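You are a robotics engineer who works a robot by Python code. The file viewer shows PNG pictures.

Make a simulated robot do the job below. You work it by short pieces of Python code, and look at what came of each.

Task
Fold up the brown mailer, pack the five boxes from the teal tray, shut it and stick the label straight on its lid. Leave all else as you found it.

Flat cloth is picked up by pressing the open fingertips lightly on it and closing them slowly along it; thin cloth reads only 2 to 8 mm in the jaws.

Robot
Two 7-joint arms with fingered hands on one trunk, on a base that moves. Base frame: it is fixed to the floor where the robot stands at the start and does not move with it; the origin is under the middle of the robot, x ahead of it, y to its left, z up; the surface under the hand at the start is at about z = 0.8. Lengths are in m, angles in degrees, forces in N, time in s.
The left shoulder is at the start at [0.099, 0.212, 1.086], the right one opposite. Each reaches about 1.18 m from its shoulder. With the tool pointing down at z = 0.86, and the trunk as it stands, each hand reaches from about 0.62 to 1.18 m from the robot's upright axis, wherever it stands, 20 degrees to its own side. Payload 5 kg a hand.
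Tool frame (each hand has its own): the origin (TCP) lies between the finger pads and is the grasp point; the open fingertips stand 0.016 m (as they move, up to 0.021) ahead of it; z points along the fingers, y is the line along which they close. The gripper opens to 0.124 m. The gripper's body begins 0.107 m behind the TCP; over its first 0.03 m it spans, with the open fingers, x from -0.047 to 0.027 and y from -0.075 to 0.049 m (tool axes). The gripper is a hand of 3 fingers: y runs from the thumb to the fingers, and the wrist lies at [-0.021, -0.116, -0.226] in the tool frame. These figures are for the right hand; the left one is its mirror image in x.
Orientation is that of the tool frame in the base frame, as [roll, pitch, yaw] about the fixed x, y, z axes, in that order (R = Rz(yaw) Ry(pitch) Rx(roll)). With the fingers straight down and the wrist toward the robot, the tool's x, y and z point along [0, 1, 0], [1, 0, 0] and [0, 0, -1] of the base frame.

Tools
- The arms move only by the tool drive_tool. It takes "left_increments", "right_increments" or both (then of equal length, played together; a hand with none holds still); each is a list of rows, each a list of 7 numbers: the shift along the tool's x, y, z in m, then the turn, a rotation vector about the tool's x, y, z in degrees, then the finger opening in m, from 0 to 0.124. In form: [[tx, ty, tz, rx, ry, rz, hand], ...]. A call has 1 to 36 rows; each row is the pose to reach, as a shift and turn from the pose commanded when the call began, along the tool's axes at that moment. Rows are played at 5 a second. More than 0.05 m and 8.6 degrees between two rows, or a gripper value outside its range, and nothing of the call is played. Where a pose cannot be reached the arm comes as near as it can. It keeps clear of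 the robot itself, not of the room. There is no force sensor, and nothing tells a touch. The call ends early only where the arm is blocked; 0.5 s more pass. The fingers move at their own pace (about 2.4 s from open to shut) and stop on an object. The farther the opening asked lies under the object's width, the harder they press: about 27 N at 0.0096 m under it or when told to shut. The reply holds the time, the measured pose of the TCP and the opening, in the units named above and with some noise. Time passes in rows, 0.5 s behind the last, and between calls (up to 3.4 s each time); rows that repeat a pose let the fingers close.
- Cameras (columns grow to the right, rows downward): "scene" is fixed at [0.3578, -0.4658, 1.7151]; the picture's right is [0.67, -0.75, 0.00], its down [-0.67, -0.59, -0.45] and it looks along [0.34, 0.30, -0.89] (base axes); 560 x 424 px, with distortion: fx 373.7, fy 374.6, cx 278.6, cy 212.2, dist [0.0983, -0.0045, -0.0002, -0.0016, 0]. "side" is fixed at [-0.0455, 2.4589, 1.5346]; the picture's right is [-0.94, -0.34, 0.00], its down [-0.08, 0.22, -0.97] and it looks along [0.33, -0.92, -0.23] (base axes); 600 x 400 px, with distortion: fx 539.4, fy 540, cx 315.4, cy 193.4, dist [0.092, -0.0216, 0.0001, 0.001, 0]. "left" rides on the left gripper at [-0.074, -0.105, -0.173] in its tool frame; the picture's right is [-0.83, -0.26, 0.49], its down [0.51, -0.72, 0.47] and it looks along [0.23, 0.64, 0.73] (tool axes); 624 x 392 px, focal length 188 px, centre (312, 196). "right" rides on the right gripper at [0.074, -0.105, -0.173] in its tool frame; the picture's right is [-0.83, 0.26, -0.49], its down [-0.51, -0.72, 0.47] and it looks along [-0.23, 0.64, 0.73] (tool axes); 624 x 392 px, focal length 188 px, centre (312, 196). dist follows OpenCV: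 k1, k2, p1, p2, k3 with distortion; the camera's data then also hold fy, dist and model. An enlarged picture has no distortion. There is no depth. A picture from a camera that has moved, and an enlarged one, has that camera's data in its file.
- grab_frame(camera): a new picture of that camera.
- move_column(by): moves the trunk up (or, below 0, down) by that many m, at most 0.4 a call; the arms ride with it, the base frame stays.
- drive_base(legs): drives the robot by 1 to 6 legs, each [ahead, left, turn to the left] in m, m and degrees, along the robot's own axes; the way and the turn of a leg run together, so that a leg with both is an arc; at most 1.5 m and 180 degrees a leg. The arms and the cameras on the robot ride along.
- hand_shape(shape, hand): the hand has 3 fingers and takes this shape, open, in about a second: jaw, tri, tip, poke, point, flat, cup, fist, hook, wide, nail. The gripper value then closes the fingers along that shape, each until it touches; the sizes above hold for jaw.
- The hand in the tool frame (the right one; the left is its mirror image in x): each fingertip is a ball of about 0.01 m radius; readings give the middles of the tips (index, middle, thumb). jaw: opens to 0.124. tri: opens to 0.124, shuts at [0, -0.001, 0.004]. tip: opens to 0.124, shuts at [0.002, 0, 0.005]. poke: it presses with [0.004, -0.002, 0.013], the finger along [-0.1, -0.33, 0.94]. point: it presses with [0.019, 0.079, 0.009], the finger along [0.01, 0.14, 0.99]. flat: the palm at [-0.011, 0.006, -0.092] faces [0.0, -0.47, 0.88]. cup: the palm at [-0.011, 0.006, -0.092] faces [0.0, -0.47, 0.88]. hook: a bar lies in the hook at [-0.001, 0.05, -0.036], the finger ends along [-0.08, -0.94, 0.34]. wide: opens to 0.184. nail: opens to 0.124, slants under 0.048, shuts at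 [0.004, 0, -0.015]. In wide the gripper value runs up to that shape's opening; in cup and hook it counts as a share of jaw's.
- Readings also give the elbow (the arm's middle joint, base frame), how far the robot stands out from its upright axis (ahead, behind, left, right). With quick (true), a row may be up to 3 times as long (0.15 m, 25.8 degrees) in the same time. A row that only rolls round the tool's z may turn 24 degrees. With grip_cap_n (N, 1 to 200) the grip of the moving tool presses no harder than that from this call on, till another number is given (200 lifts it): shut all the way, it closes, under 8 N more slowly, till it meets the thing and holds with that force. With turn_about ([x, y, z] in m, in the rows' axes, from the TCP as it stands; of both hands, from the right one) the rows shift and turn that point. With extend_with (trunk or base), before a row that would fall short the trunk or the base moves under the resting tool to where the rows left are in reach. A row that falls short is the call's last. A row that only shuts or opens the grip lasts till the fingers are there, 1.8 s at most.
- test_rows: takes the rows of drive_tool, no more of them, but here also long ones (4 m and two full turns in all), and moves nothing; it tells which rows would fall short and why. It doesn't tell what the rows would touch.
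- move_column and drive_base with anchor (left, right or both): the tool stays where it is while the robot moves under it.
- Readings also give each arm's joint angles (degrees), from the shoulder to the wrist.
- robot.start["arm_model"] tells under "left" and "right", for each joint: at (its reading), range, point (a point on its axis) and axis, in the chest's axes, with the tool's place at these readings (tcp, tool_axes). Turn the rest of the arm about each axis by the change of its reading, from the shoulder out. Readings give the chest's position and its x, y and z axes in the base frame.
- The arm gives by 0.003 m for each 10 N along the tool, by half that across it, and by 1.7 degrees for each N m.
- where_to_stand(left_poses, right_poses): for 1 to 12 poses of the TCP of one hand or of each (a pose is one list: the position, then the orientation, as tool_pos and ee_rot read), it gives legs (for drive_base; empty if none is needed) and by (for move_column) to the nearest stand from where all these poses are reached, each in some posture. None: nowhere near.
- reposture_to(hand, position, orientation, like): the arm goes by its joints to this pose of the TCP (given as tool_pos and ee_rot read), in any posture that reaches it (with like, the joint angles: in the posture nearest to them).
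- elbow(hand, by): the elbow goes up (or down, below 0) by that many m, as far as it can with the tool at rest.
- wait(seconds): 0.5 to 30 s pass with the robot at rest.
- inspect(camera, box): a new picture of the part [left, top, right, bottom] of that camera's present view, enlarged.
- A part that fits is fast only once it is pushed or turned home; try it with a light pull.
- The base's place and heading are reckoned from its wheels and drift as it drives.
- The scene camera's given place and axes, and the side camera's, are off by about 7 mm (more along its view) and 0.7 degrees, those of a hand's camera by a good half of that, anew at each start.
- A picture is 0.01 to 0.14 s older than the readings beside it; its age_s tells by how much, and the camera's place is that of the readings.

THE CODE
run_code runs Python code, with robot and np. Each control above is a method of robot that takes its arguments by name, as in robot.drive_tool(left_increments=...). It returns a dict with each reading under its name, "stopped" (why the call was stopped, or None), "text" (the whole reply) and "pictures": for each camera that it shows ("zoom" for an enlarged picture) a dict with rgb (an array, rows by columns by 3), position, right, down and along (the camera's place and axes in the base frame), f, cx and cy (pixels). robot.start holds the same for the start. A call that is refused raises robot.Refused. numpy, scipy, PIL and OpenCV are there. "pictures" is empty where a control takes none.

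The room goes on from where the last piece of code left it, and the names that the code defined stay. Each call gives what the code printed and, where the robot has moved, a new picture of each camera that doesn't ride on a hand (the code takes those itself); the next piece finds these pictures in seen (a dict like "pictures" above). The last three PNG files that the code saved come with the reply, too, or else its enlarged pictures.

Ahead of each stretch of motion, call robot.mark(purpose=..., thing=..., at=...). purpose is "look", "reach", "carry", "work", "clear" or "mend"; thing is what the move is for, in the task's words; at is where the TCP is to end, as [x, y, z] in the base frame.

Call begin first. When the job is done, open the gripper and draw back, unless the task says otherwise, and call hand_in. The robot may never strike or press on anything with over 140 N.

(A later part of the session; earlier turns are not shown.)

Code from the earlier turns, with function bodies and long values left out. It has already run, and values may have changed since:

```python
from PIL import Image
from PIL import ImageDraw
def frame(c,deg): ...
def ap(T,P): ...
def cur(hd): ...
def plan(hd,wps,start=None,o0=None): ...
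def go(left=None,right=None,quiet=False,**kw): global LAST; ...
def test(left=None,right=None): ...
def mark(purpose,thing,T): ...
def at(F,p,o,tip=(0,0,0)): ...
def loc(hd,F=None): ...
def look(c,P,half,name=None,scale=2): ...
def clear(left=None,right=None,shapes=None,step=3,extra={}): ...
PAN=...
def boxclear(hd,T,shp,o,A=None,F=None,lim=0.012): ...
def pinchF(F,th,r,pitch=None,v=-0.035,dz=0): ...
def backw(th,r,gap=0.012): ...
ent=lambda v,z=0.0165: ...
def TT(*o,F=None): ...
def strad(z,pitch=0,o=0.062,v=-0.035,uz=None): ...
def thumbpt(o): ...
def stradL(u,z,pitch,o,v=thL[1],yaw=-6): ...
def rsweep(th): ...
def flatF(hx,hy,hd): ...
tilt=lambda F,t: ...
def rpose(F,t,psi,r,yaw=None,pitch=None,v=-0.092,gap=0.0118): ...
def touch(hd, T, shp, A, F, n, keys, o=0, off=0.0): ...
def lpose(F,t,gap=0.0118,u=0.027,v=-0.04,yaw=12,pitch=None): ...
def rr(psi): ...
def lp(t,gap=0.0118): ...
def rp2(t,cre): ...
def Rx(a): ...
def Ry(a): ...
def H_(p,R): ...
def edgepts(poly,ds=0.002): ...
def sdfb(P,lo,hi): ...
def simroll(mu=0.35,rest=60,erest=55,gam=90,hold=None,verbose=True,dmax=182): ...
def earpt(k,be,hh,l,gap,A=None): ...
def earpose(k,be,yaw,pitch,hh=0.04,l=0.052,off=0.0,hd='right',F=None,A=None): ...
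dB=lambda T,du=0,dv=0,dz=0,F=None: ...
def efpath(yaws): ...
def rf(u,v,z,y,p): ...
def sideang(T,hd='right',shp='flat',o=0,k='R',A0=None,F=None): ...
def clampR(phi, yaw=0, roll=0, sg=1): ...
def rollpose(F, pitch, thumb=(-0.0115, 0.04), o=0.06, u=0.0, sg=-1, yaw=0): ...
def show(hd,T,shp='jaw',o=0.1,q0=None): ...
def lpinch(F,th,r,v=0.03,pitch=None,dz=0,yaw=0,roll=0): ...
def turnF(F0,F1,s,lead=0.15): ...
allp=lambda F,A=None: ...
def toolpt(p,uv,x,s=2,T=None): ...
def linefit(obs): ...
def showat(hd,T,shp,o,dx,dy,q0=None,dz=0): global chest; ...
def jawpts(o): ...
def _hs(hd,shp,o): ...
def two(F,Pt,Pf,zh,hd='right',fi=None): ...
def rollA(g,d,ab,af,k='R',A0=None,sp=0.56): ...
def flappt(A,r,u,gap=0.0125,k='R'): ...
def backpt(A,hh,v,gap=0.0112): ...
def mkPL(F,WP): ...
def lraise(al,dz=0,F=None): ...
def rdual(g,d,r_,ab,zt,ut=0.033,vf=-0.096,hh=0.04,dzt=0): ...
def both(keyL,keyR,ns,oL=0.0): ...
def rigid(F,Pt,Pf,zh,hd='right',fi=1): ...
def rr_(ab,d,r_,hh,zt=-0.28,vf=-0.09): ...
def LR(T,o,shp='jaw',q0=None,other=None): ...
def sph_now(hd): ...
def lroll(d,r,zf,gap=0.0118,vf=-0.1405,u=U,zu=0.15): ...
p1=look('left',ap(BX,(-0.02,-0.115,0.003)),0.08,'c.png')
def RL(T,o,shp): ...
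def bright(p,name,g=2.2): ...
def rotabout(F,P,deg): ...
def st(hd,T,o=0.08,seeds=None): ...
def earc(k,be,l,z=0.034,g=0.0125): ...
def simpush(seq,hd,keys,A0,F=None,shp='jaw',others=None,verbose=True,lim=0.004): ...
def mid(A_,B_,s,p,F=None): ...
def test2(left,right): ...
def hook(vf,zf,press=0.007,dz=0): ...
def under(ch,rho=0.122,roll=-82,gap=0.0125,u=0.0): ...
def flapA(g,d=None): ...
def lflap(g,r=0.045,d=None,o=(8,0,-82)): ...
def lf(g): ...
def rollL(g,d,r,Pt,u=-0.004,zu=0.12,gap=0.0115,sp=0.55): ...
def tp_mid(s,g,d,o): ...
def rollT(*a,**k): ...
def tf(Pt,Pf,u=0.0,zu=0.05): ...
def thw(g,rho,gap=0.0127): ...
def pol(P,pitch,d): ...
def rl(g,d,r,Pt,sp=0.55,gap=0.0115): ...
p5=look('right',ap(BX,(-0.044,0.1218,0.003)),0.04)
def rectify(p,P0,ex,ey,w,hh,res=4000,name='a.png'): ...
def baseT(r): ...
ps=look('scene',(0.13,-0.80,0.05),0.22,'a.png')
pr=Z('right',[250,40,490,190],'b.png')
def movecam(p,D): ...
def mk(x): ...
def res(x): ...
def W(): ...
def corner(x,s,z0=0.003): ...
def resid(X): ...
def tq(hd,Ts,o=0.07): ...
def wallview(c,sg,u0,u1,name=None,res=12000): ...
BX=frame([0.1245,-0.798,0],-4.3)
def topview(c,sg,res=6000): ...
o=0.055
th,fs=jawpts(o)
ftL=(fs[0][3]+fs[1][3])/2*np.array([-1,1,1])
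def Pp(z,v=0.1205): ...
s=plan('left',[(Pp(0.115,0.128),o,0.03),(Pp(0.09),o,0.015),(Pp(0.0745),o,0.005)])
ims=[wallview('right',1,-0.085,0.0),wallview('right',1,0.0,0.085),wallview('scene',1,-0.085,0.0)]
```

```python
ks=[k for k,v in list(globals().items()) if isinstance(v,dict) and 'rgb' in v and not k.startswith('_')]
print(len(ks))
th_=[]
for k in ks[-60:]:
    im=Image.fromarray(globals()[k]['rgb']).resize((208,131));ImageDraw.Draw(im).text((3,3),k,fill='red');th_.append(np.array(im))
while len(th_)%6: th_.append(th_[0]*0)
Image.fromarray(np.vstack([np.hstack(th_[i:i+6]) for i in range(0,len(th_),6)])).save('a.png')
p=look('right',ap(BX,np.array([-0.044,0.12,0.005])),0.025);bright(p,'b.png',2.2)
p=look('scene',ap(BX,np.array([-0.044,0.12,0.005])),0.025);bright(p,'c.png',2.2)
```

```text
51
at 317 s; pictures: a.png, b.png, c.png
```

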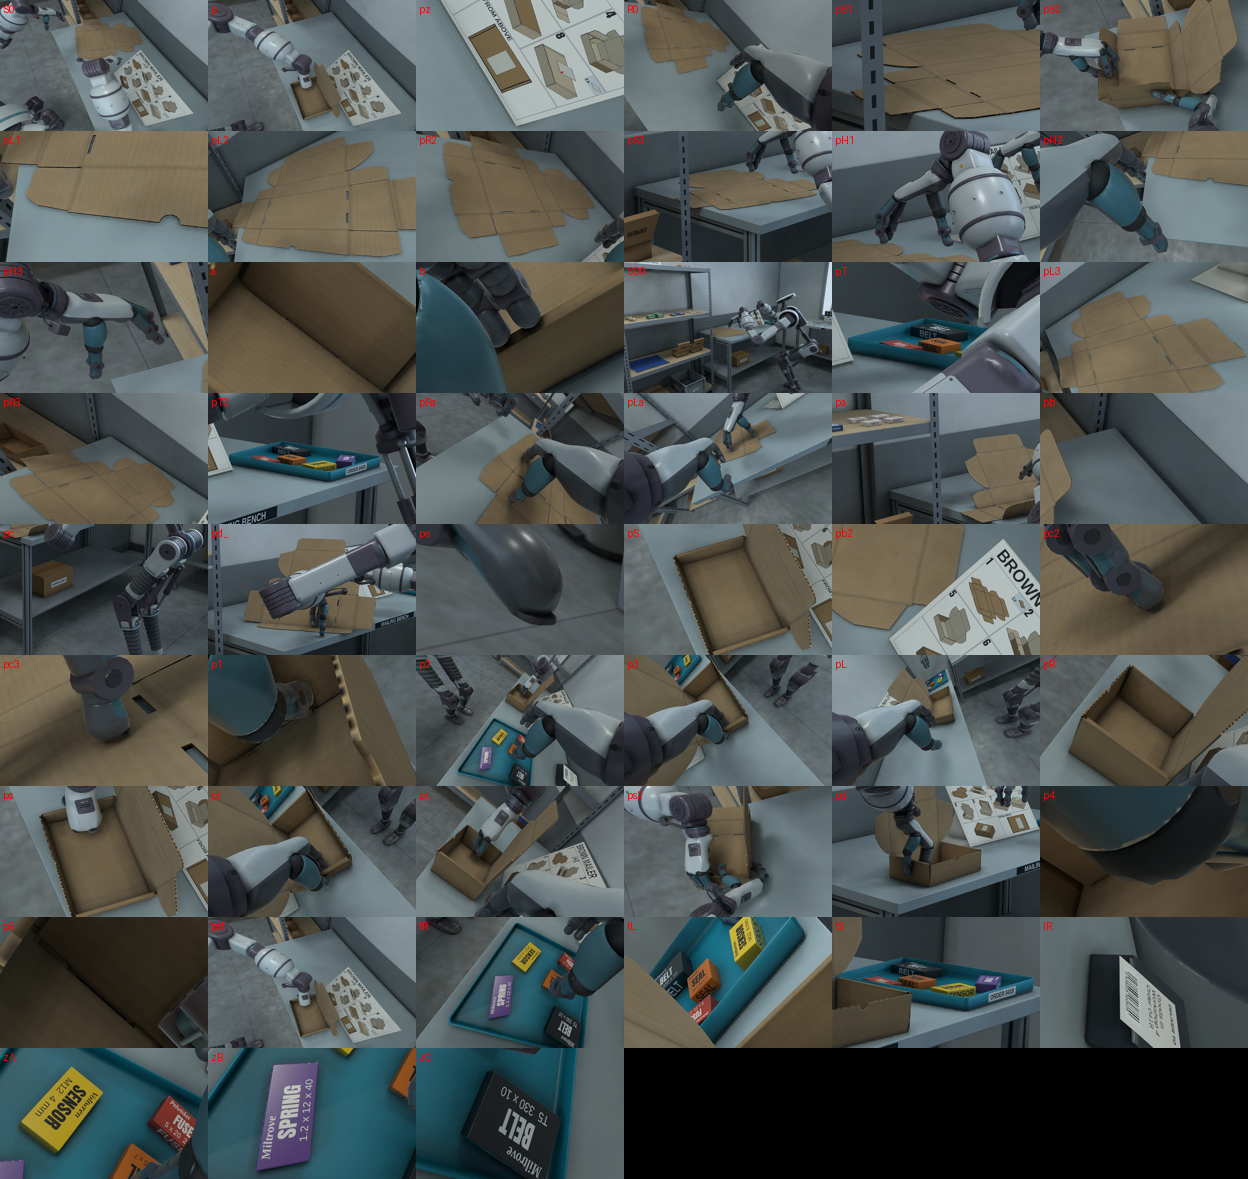

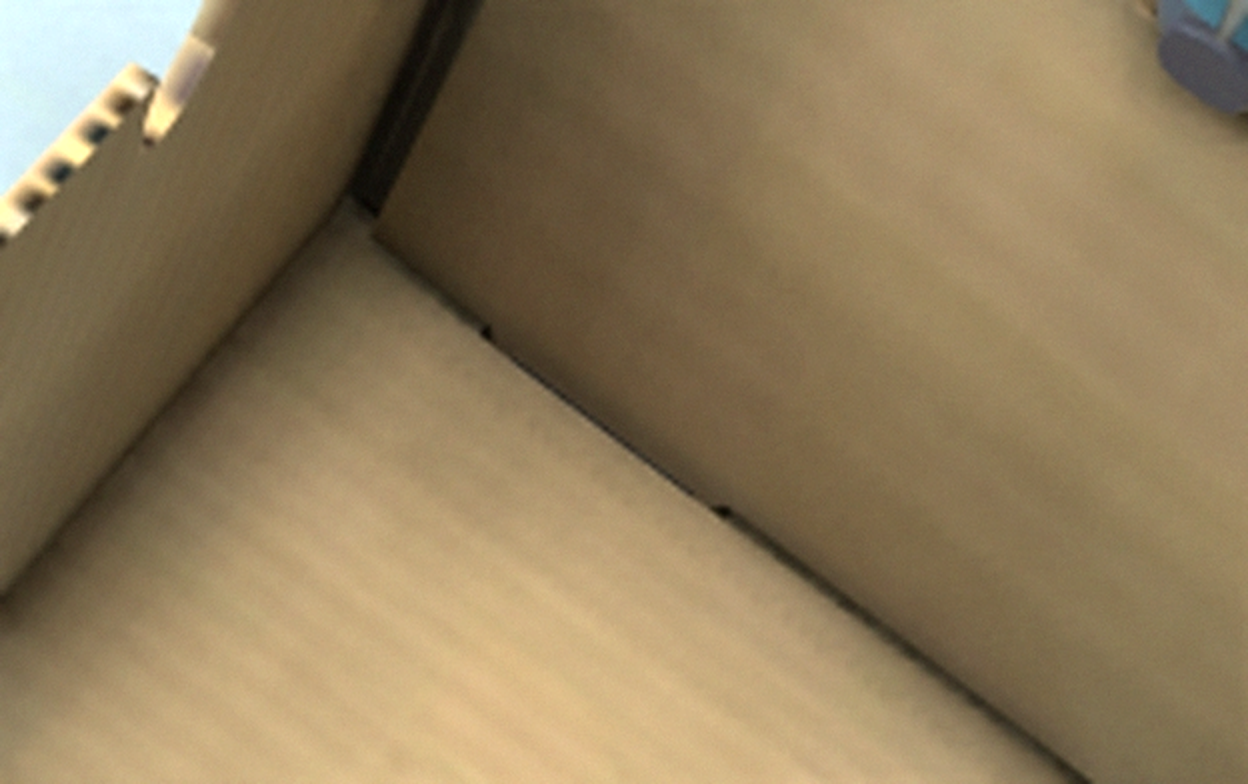

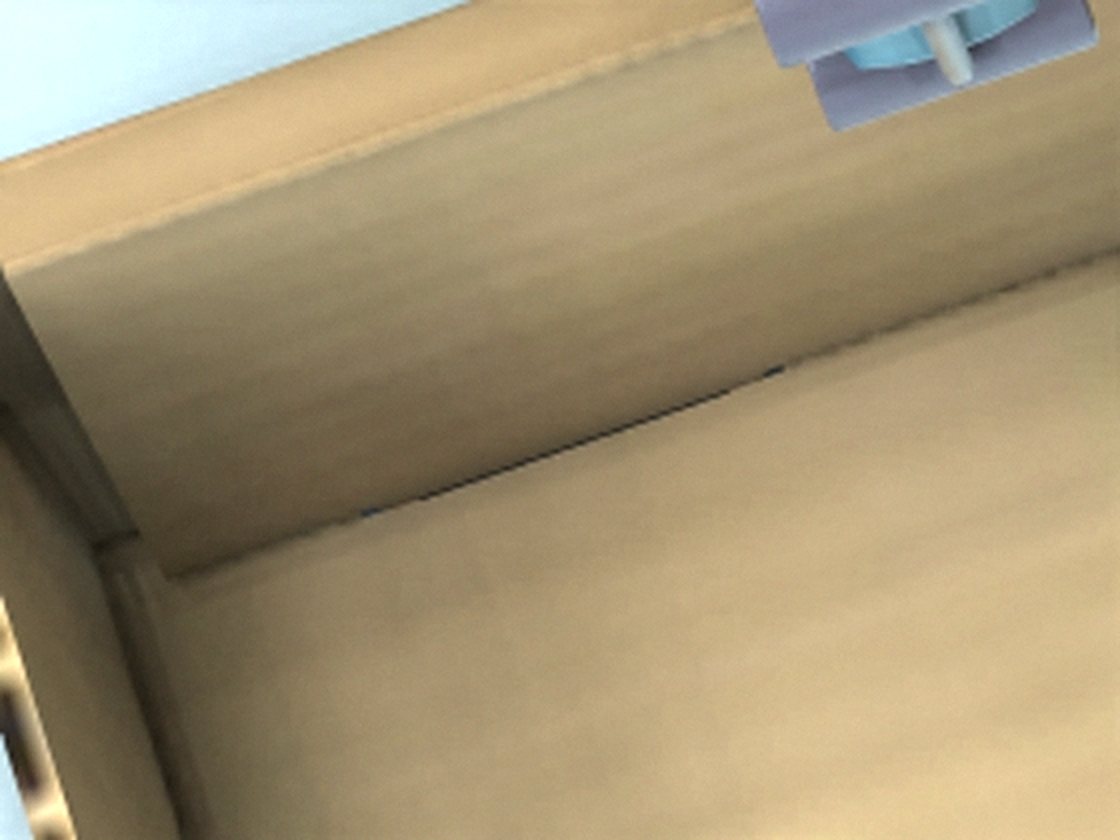

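```python
print(p5['position'],p1['position'],pr['position'])
bright(p5,'a.png',4);bright(p1,'b.png',3);bright(ps,'c.png',2)
```

```text
[ 0.2102 -0.4247  0.1747] [ 0.0029 -0.1782  0.1379] [ 0.0761 -1.3443  0.3539]
at 317 s; pictures: a.png, b.png, c.png
```

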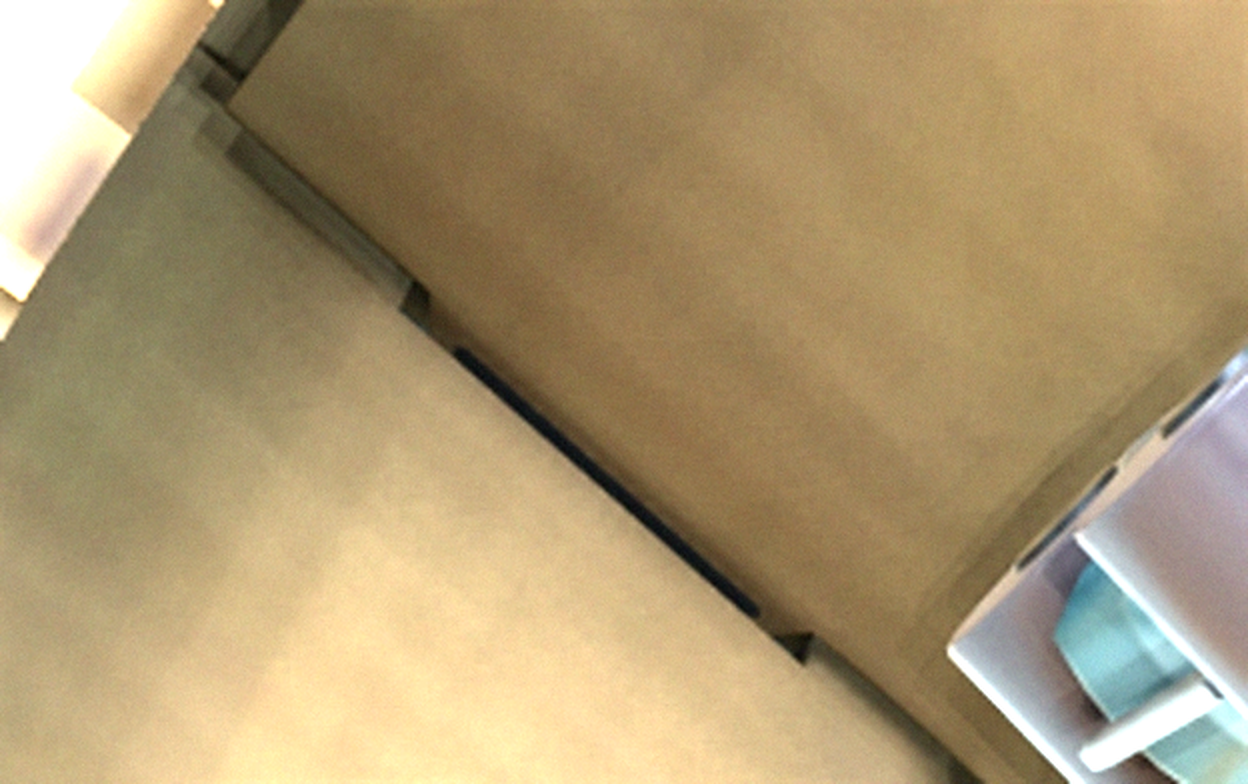

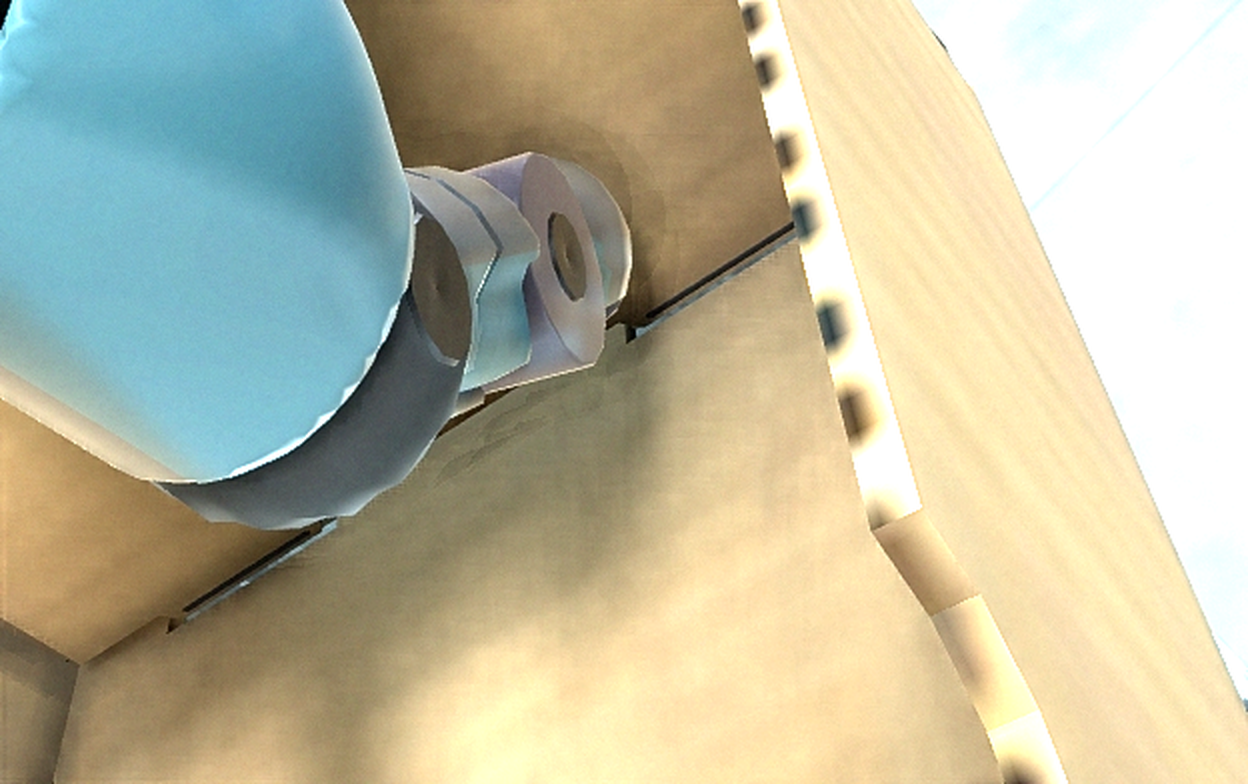

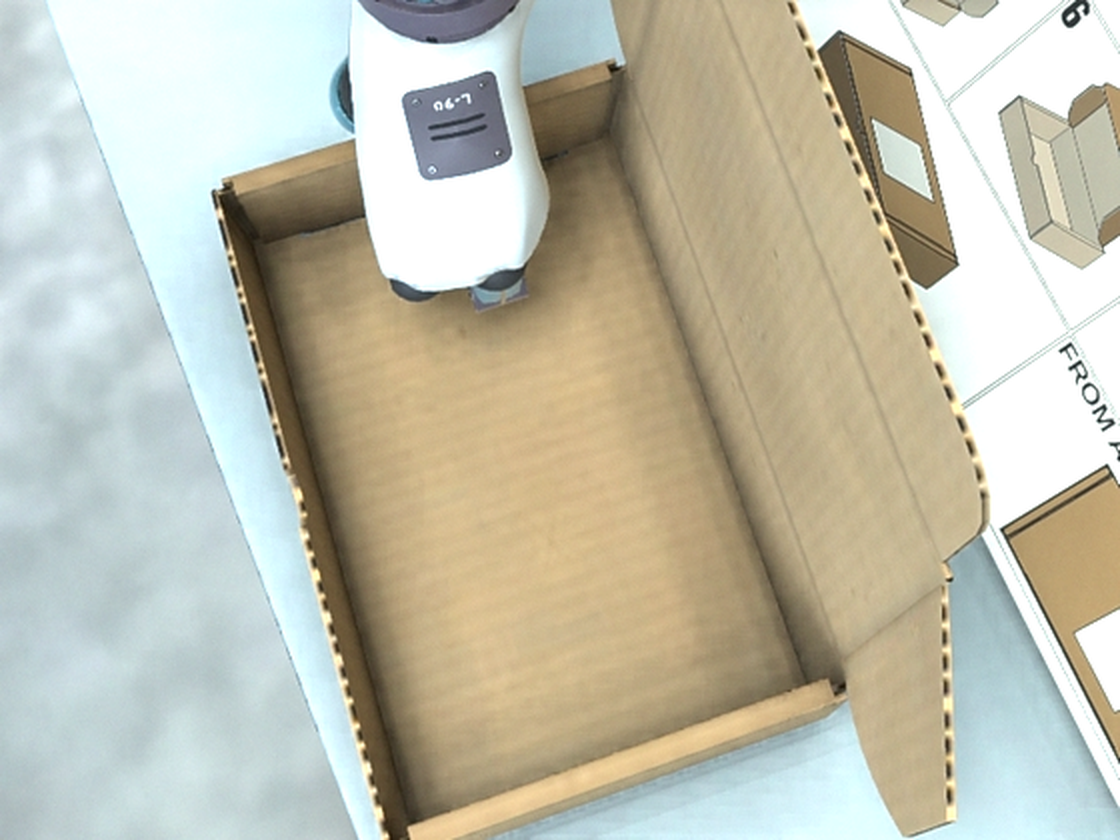

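```python
s=plan('left',[(Pp(0.0685,0.1200),0.055,0.003)])
mark('work','brown mailer: press the left tabs home',s[-1][0])
go(left=s);print(loc('left'))
ims=[wallview('right',1,-0.085,0.0),wallview('right',1,0.0,0.085),wallview('left',-1,0.0,0.085)];Image.fromarray(np.vstack([i[:,:1020] for i in ims])).save('a.png')
b=look('left',ap(BX,np.array([0,0.12,0.075])),0.07,'b.png')
```

```text
["left joints allow a turn about the tool's z of: [310.0, -40.0]"]
left pos [ 0.1309 -0.6424  0.0884] err mm [-1.8 -1.7 15.1] rot err [-2.6 -0.8  0.1] w 0.0543 jaw q [99, 56, -94, 97, -62, 55, 112] elb [-0.18 -0.26  0.42]
   tips [[0.1185, -0.6784, 0.0847], [0.1435, -0.6787, 0.0858], [0.1339, -0.6044, 0.0827]]
right pos [ 0.1438 -1.233   0.1904] err mm [-0.9  1.9  0.4] rot err [ 0.1 -0.2  0.4] w 0.0859 jaw q [130, 65, -123, 90, -44, 62, 99] elb [-0.24 -1.48  0.54]
   tips [[0.1362, -1.1818, 0.1852], [0.1609, -1.1813, 0.186], [0.1424, -1.2855, 0.1863]]
t 318.8 stopped None
[[-0.015   0.1188  0.0847]
 [ 0.01    0.1204  0.0858]
 [-0.0052  0.1937  0.0827]]
at 319 s; pictures: scene, side, a.png, b.png
```

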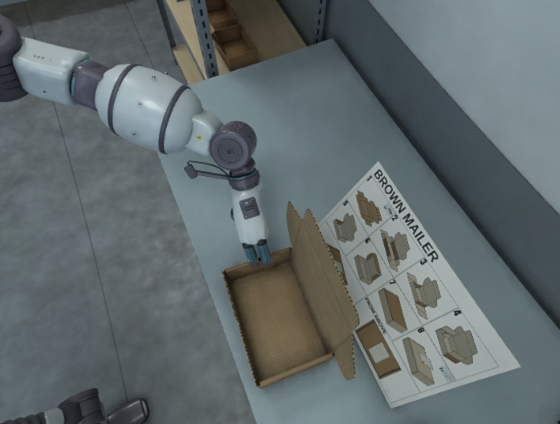

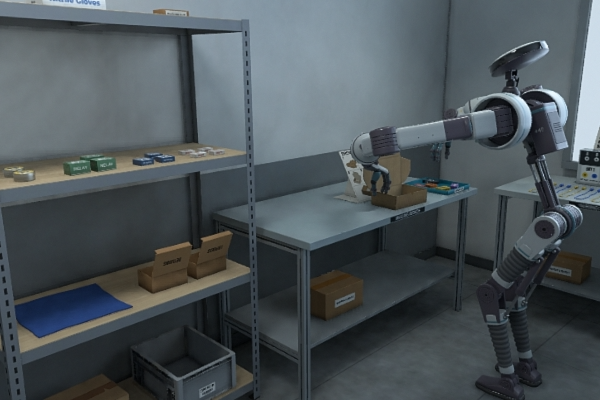

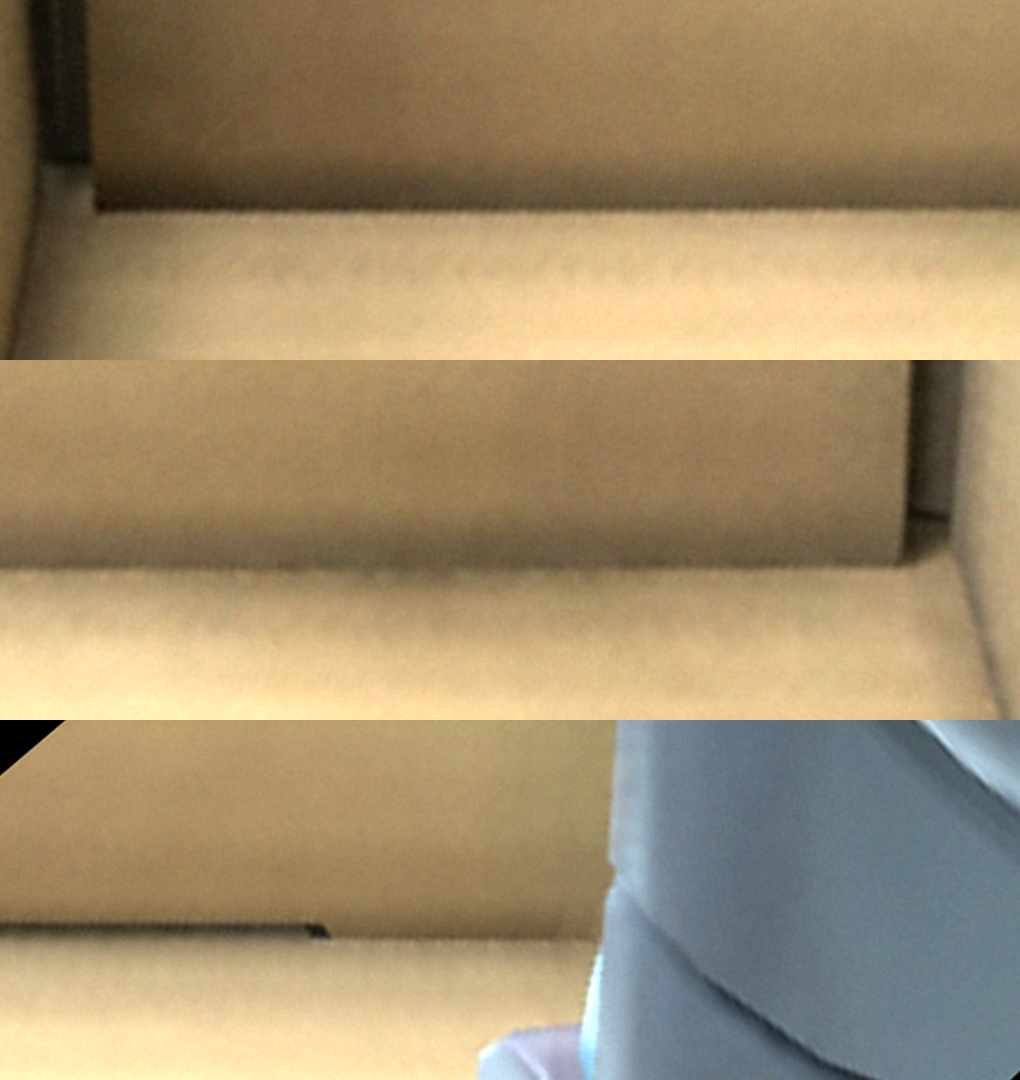

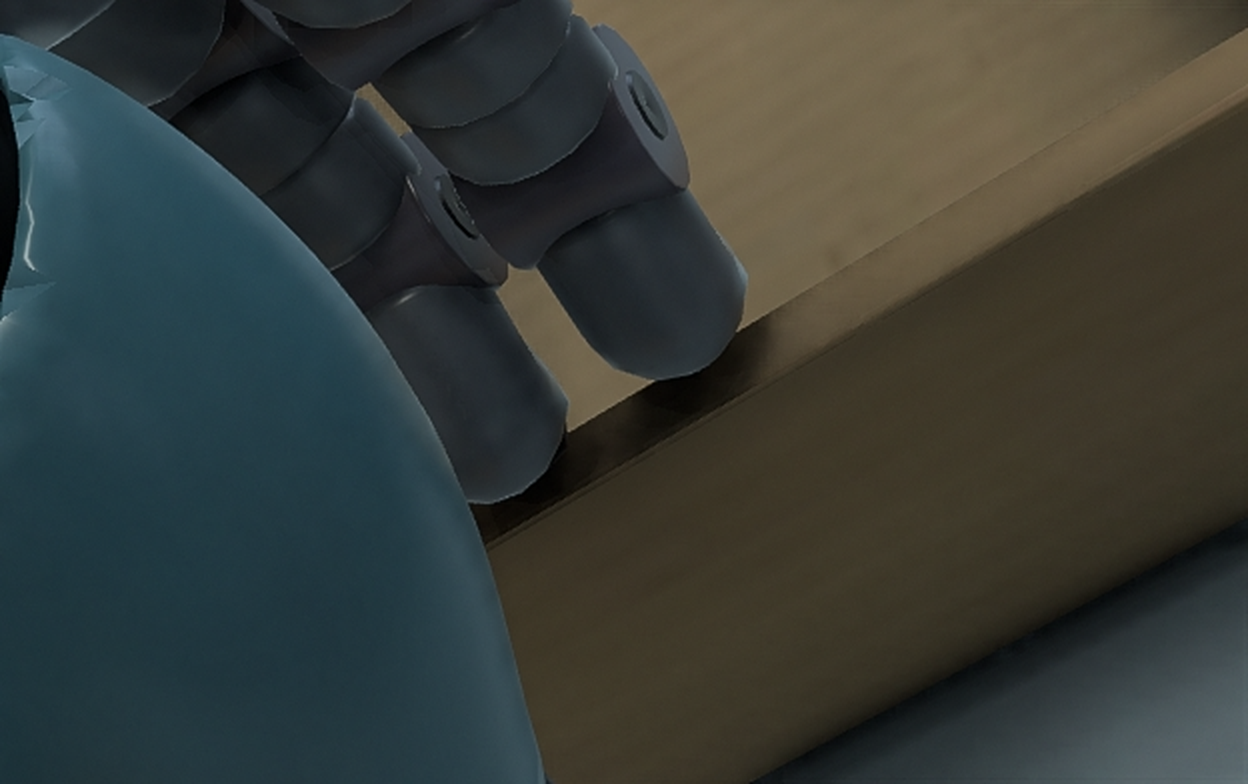

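```python
s=plan('left',[(Pp(0.09),0.055,0.008),(Pp(0.125,0.13),0.055,0.02)])
mark('clear','brown mailer: left side wall',s[-1][0])
go(left=s,quiet=True)
ims=[wallview('right',1,-0.085,0.0),wallview('right',1,0.0,0.085),wallview('scene',1,-0.085,0.0)];Image.fromarray(np.vstack([i[:,:1020] for i in ims])).save('a.png')
ims=[wallview('left',-1,-0.085,0.0),wallview('left',-1,0.0,0.085),wallview('scene',1,0.0,0.085)];Image.fromarray(np.vstack([i[:,:1020] for i in ims])).save('b.png')
```

```text
["left joints allow a turn about the tool's z of: [310.0, -40.0]"]
at 321 s; pictures: scene, side, a.png, b.png
```

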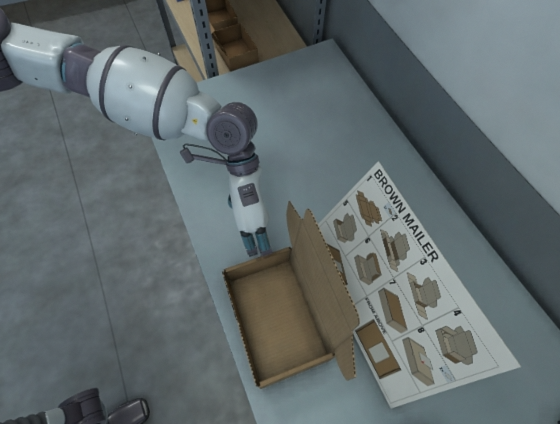

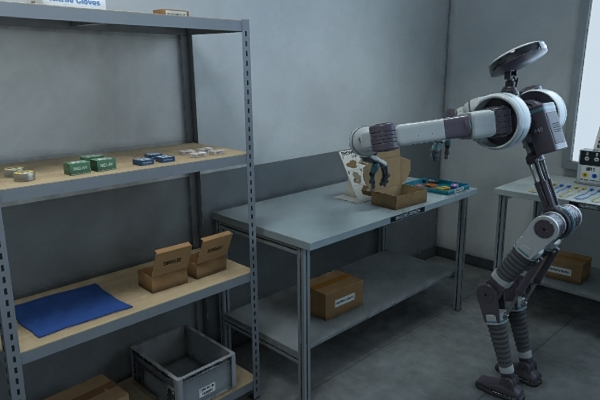

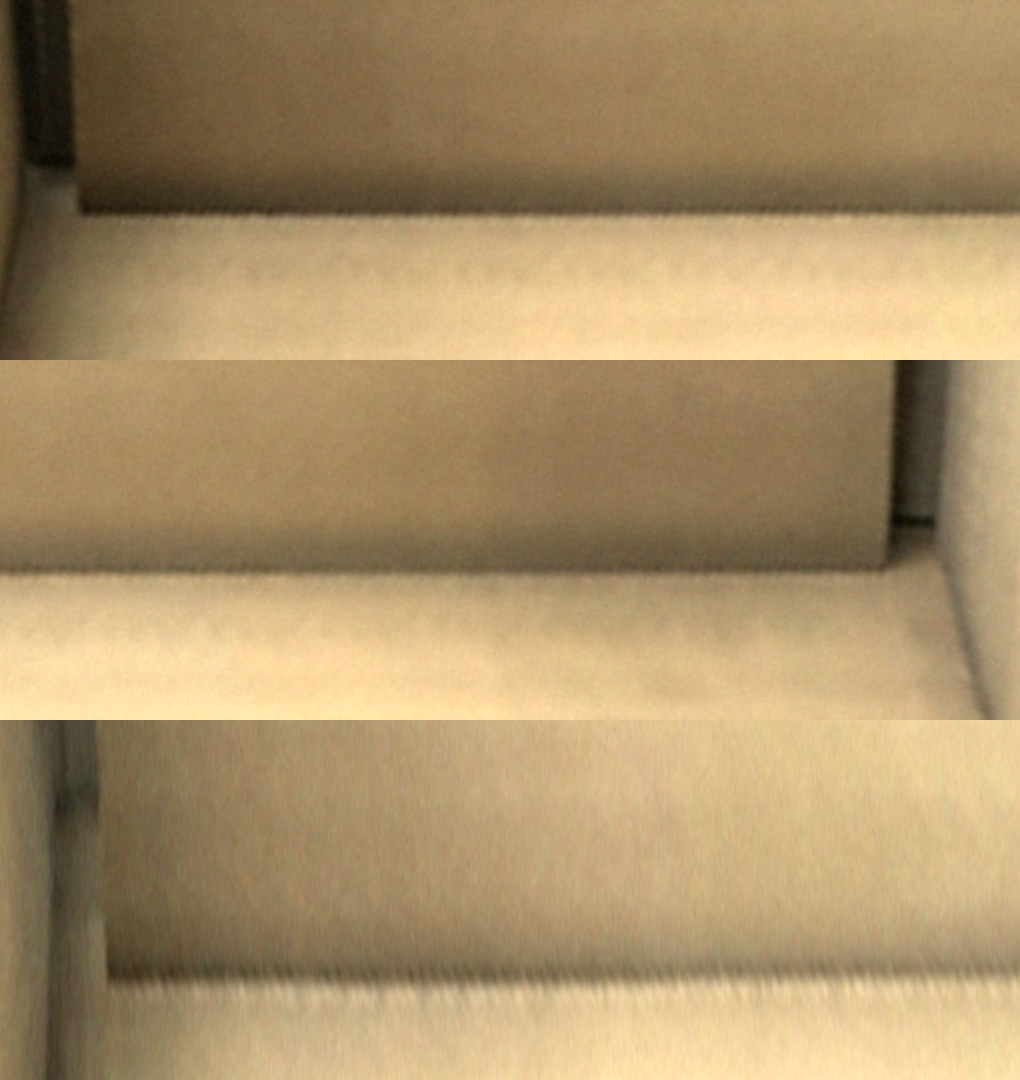

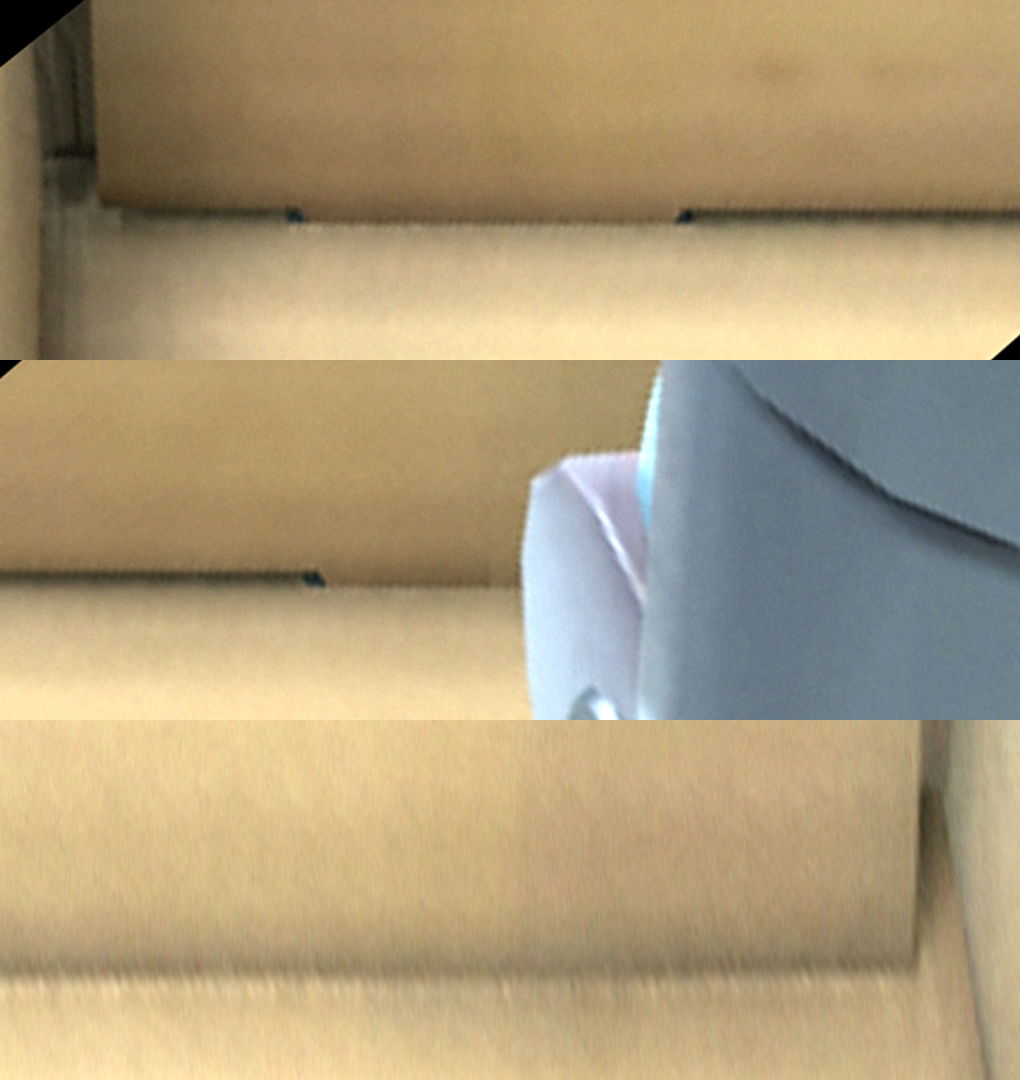

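```python
s=plan('left',[(Pp(0.125,-0.09),0.055,0.04),(Pp(0.11,-0.117),0.055,0.025),(Pp(0.09,-0.120),0.055,0.015),(Pp(0.069,-0.120),0.055,0.005)])
print([boxclear('left',T,'jaw',o_,lim=0.006) for T,o_ in s[:-4]]);test(left=s);clear(left=s)
```

```text
[{}, {}, {}, {}, {}, {}, {}, {}, {'spineR': (4, (-9, 38, 5)), 'innerR': (4, (-9, 38, 5))}, {'sideR': (2, (-9, 38, 5)), 'spineR': (-1, (-9, 38, 5)), 'innerR': (-1, (-9, 38, 5))}]
left_increments 14 every row is in reach
left fingertips at the last pose, as now bent (base frame): [[0.434, -0.447, 0.871], [0.456, -0.459, 0.871], [0.478, -0.385, 0.871]]
clear: {('left', 'table(hand)'): (0.059, 13)} ik err 0.0 {'left': [94, 35, -89, 99, -84, 52, 141], 'right': [99, 68, -81, 91, -60, 73, 108]}
at 321 s; pictures: scene, side
```

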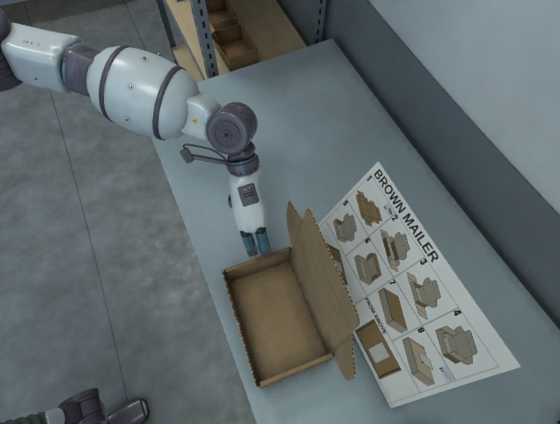

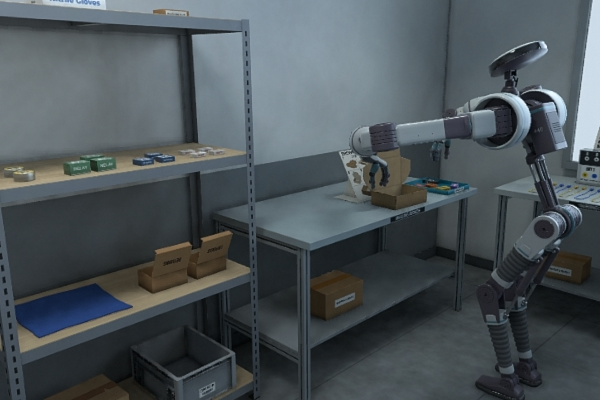

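```python
mark('work','brown mailer: press the right tabs home',s[-1][0])
go(left=s);print(loc('left'))
ims=[wallview('left',-1,-0.085,0.0),wallview('left',-1,0.0,0.085),wallview('right',1,0.0,0.085)];Image.fromarray(np.vstack([i[:,:1020] for i in ims])).save('a.png')
b=look('left',ap(BX,np.array([0,-0.12,0.05])),0.12,'b.png')
```

```text
["left joints allow a turn about the tool's z of: [330.0, -20.0]"]
left pos [ 0.1156 -0.8797  0.0778] err mm [0.9 0.3 4. ] rot err [-1.2 -0.3  0.4] w 0.0547 jaw q [103, 35, -99, 99, -76, 44, 139] elb [-0.07 -0.39  0.41]
   tips [[0.1052, -0.9173, 0.0728], [0.1285, -0.918, 0.0733], [0.1183, -0.8416, 0.073]]
right pos [ 0.144  -1.2319  0.1905] err mm [-0.8  3.   0.5] rot err [ 0.1 -0.1  0.4] w 0.0859 jaw q [131, 65, -123, 91, -44, 62, 99] elb [-0.24 -1.48  0.54]
   tips [[0.1363, -1.1807, 0.1853], [0.1611, -1.1802, 0.1861], [0.1426, -1.2845, 0.1864]]
t 324.4 stopped None
[[-0.0103 -0.1204  0.0728]
 [ 0.013  -0.1193  0.0733]
 [-0.0029 -0.044   0.073 ]]
at 324 s; pictures: scene, side, a.png, b.png
```

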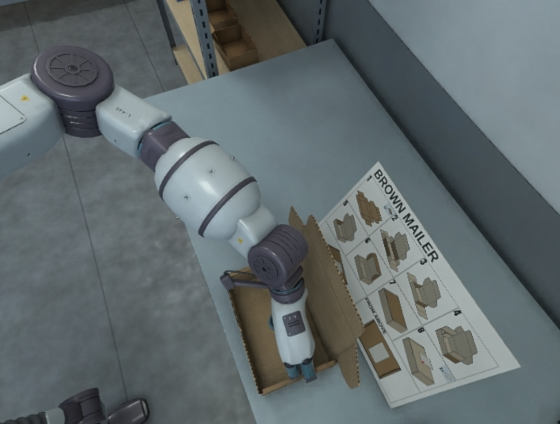

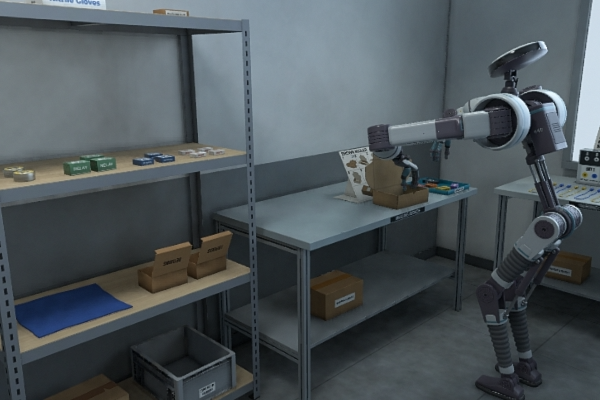

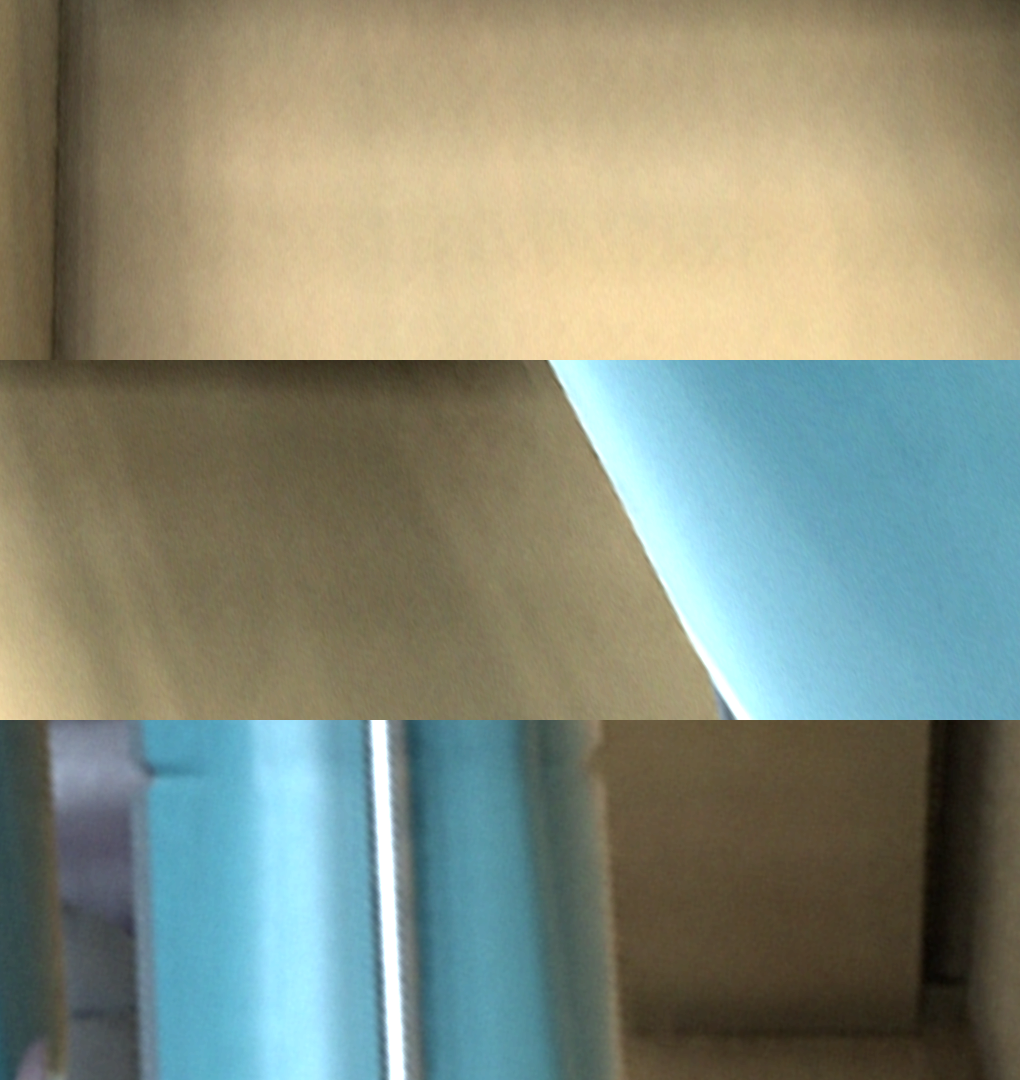

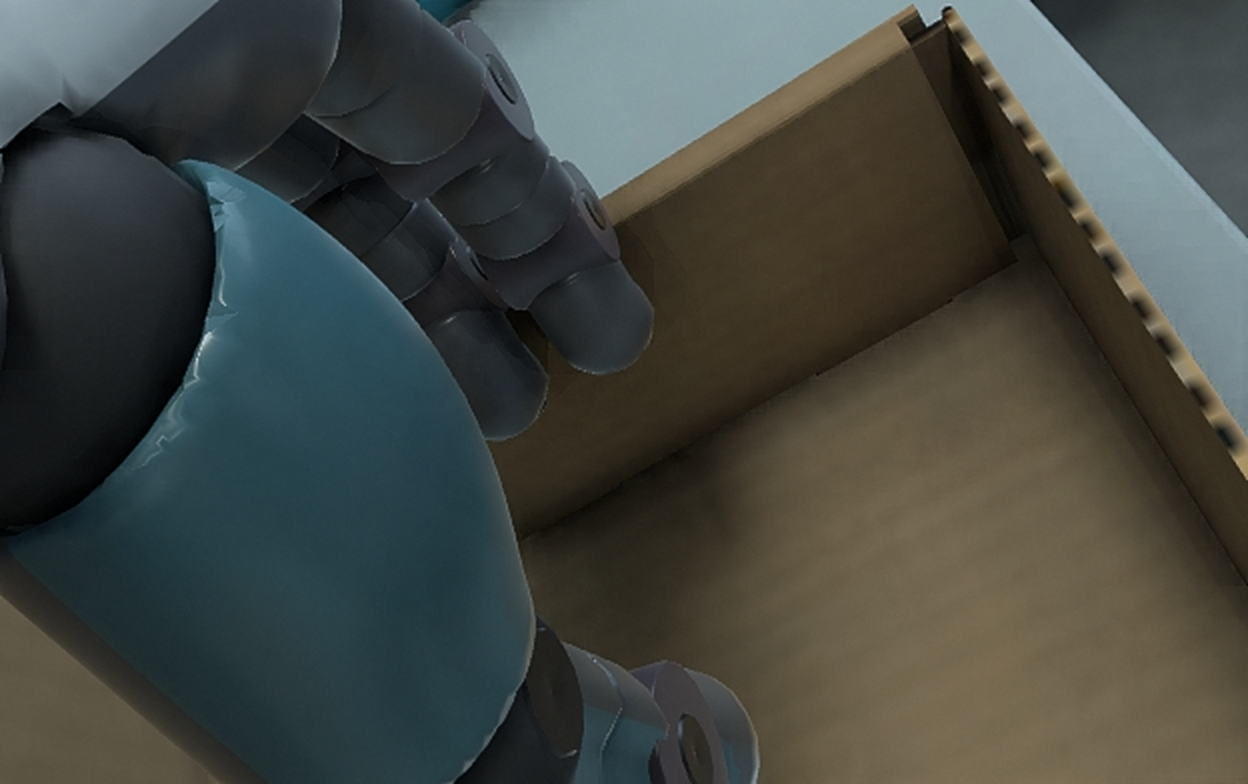

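```python
BX=dB(BX,0,-0.013)
Image.fromarray(np.vstack([topview(c,1) for c in('scene','right')]+[topview(c,-1) for c in('scene','right','left')])).save('a.png')
```

```text
at 324 s; pictures: a.png
```

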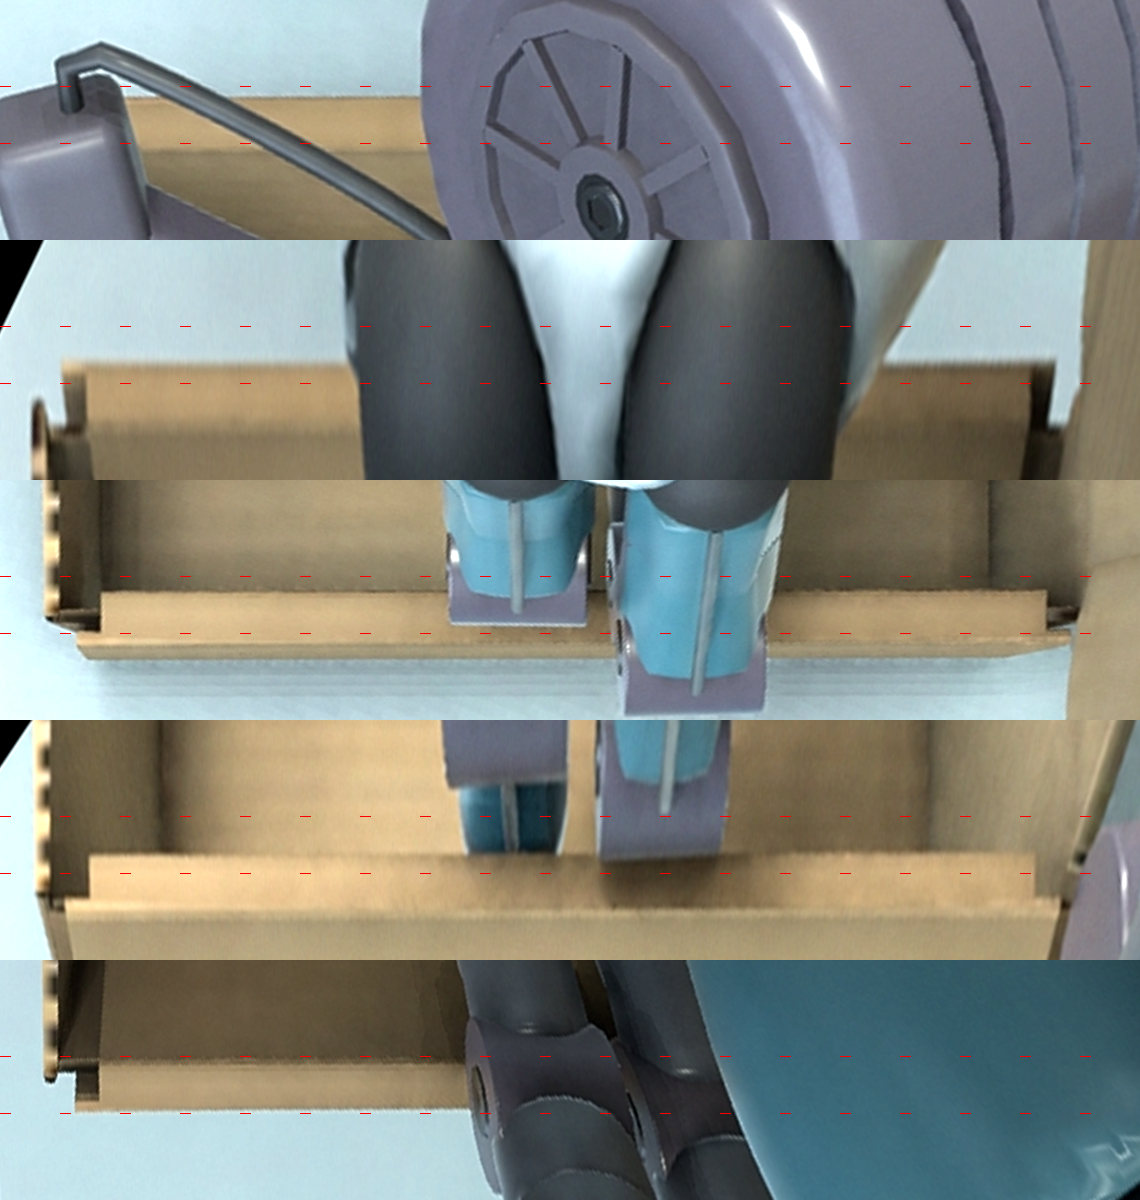

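```python
BX=dB(BX,0.0003,-0.001)
o=0.066;th,fs=jawpts(o);ttL=th[3]*np.array([-1,1,1])
def Pt(z,v=-0.122): return at(BX,(0,v,z),(-90,0,0),ttL)
s=plan('left',[(dB(cur('left'),0,0.003,0.03),0.058,0.015),(Pt(0.102,-0.115),o,0.025),(Pt(0.09),o,0.01),(Pt(0.069),o,0.005)])
print([boxclear('left',T,'jaw',o_,lim=0.002) for T,o_ in s[:-4]])
mark('mend','brown mailer: press the right tabs home',s[-1][0])
go(left=s);print(loc('left'))
ims=[wallview('left',-1,-0.085,0.0),wallview('left',-1,0.0,0.085)];Image.fromarray(np.vstack([i[:,:1020] for i in ims])).save('a.png')
b=look('left',ap(BX,np.array([0,-0.12,0.05])),0.12,'b.png')
```

```text
[{'spineR': (2, (-9, 42, -1)), 'innerR': (2, (-9, 42, -1))}, {}, {}, {}, {}, {}, {}, {}, {'sideR': (-1, (0, -43, 3)), 'spineR': (-2, (0, -43, 3)), 'innerR': (-2, (0, -43, 3))}]
["left joints allow a turn about the tool's z of: [340.0, -10.0]"]
left pos [ 0.1116 -0.9769  0.0848] err mm [ 0.3  0.1 12.9] rot err [ 0.7 -0.3  0.5] w 0.0656 jaw q [104, 24, -101, 95, -81, 44, 149] elb [-0.02 -0.47  0.42]
   tips [[0.1007, -1.0184, 0.0795], [0.1247, -1.0194, 0.0796], [0.1157, -0.9317, 0.0826]]
right pos [ 0.1434 -1.2321  0.1898] err mm [-1.3  2.8 -0.2] rot err [ 0.1 -0.1  0.4] w 0.0859 jaw q [130, 65, -123, 90, -44, 62, 99] elb [-0.24 -1.48  0.54]
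   tips [[0.1357, -1.1809, 0.1846], [0.1605, -1.1804, 0.1854], [0.142, -1.2846, 0.1857]]
t 327.3 stopped None
[[-0.0075 -0.2076  0.0795]
 [ 0.0165 -0.2068  0.0796]
 [ 0.0009 -0.1199  0.0826]]
at 327 s; pictures: scene, side, a.png, b.png
```

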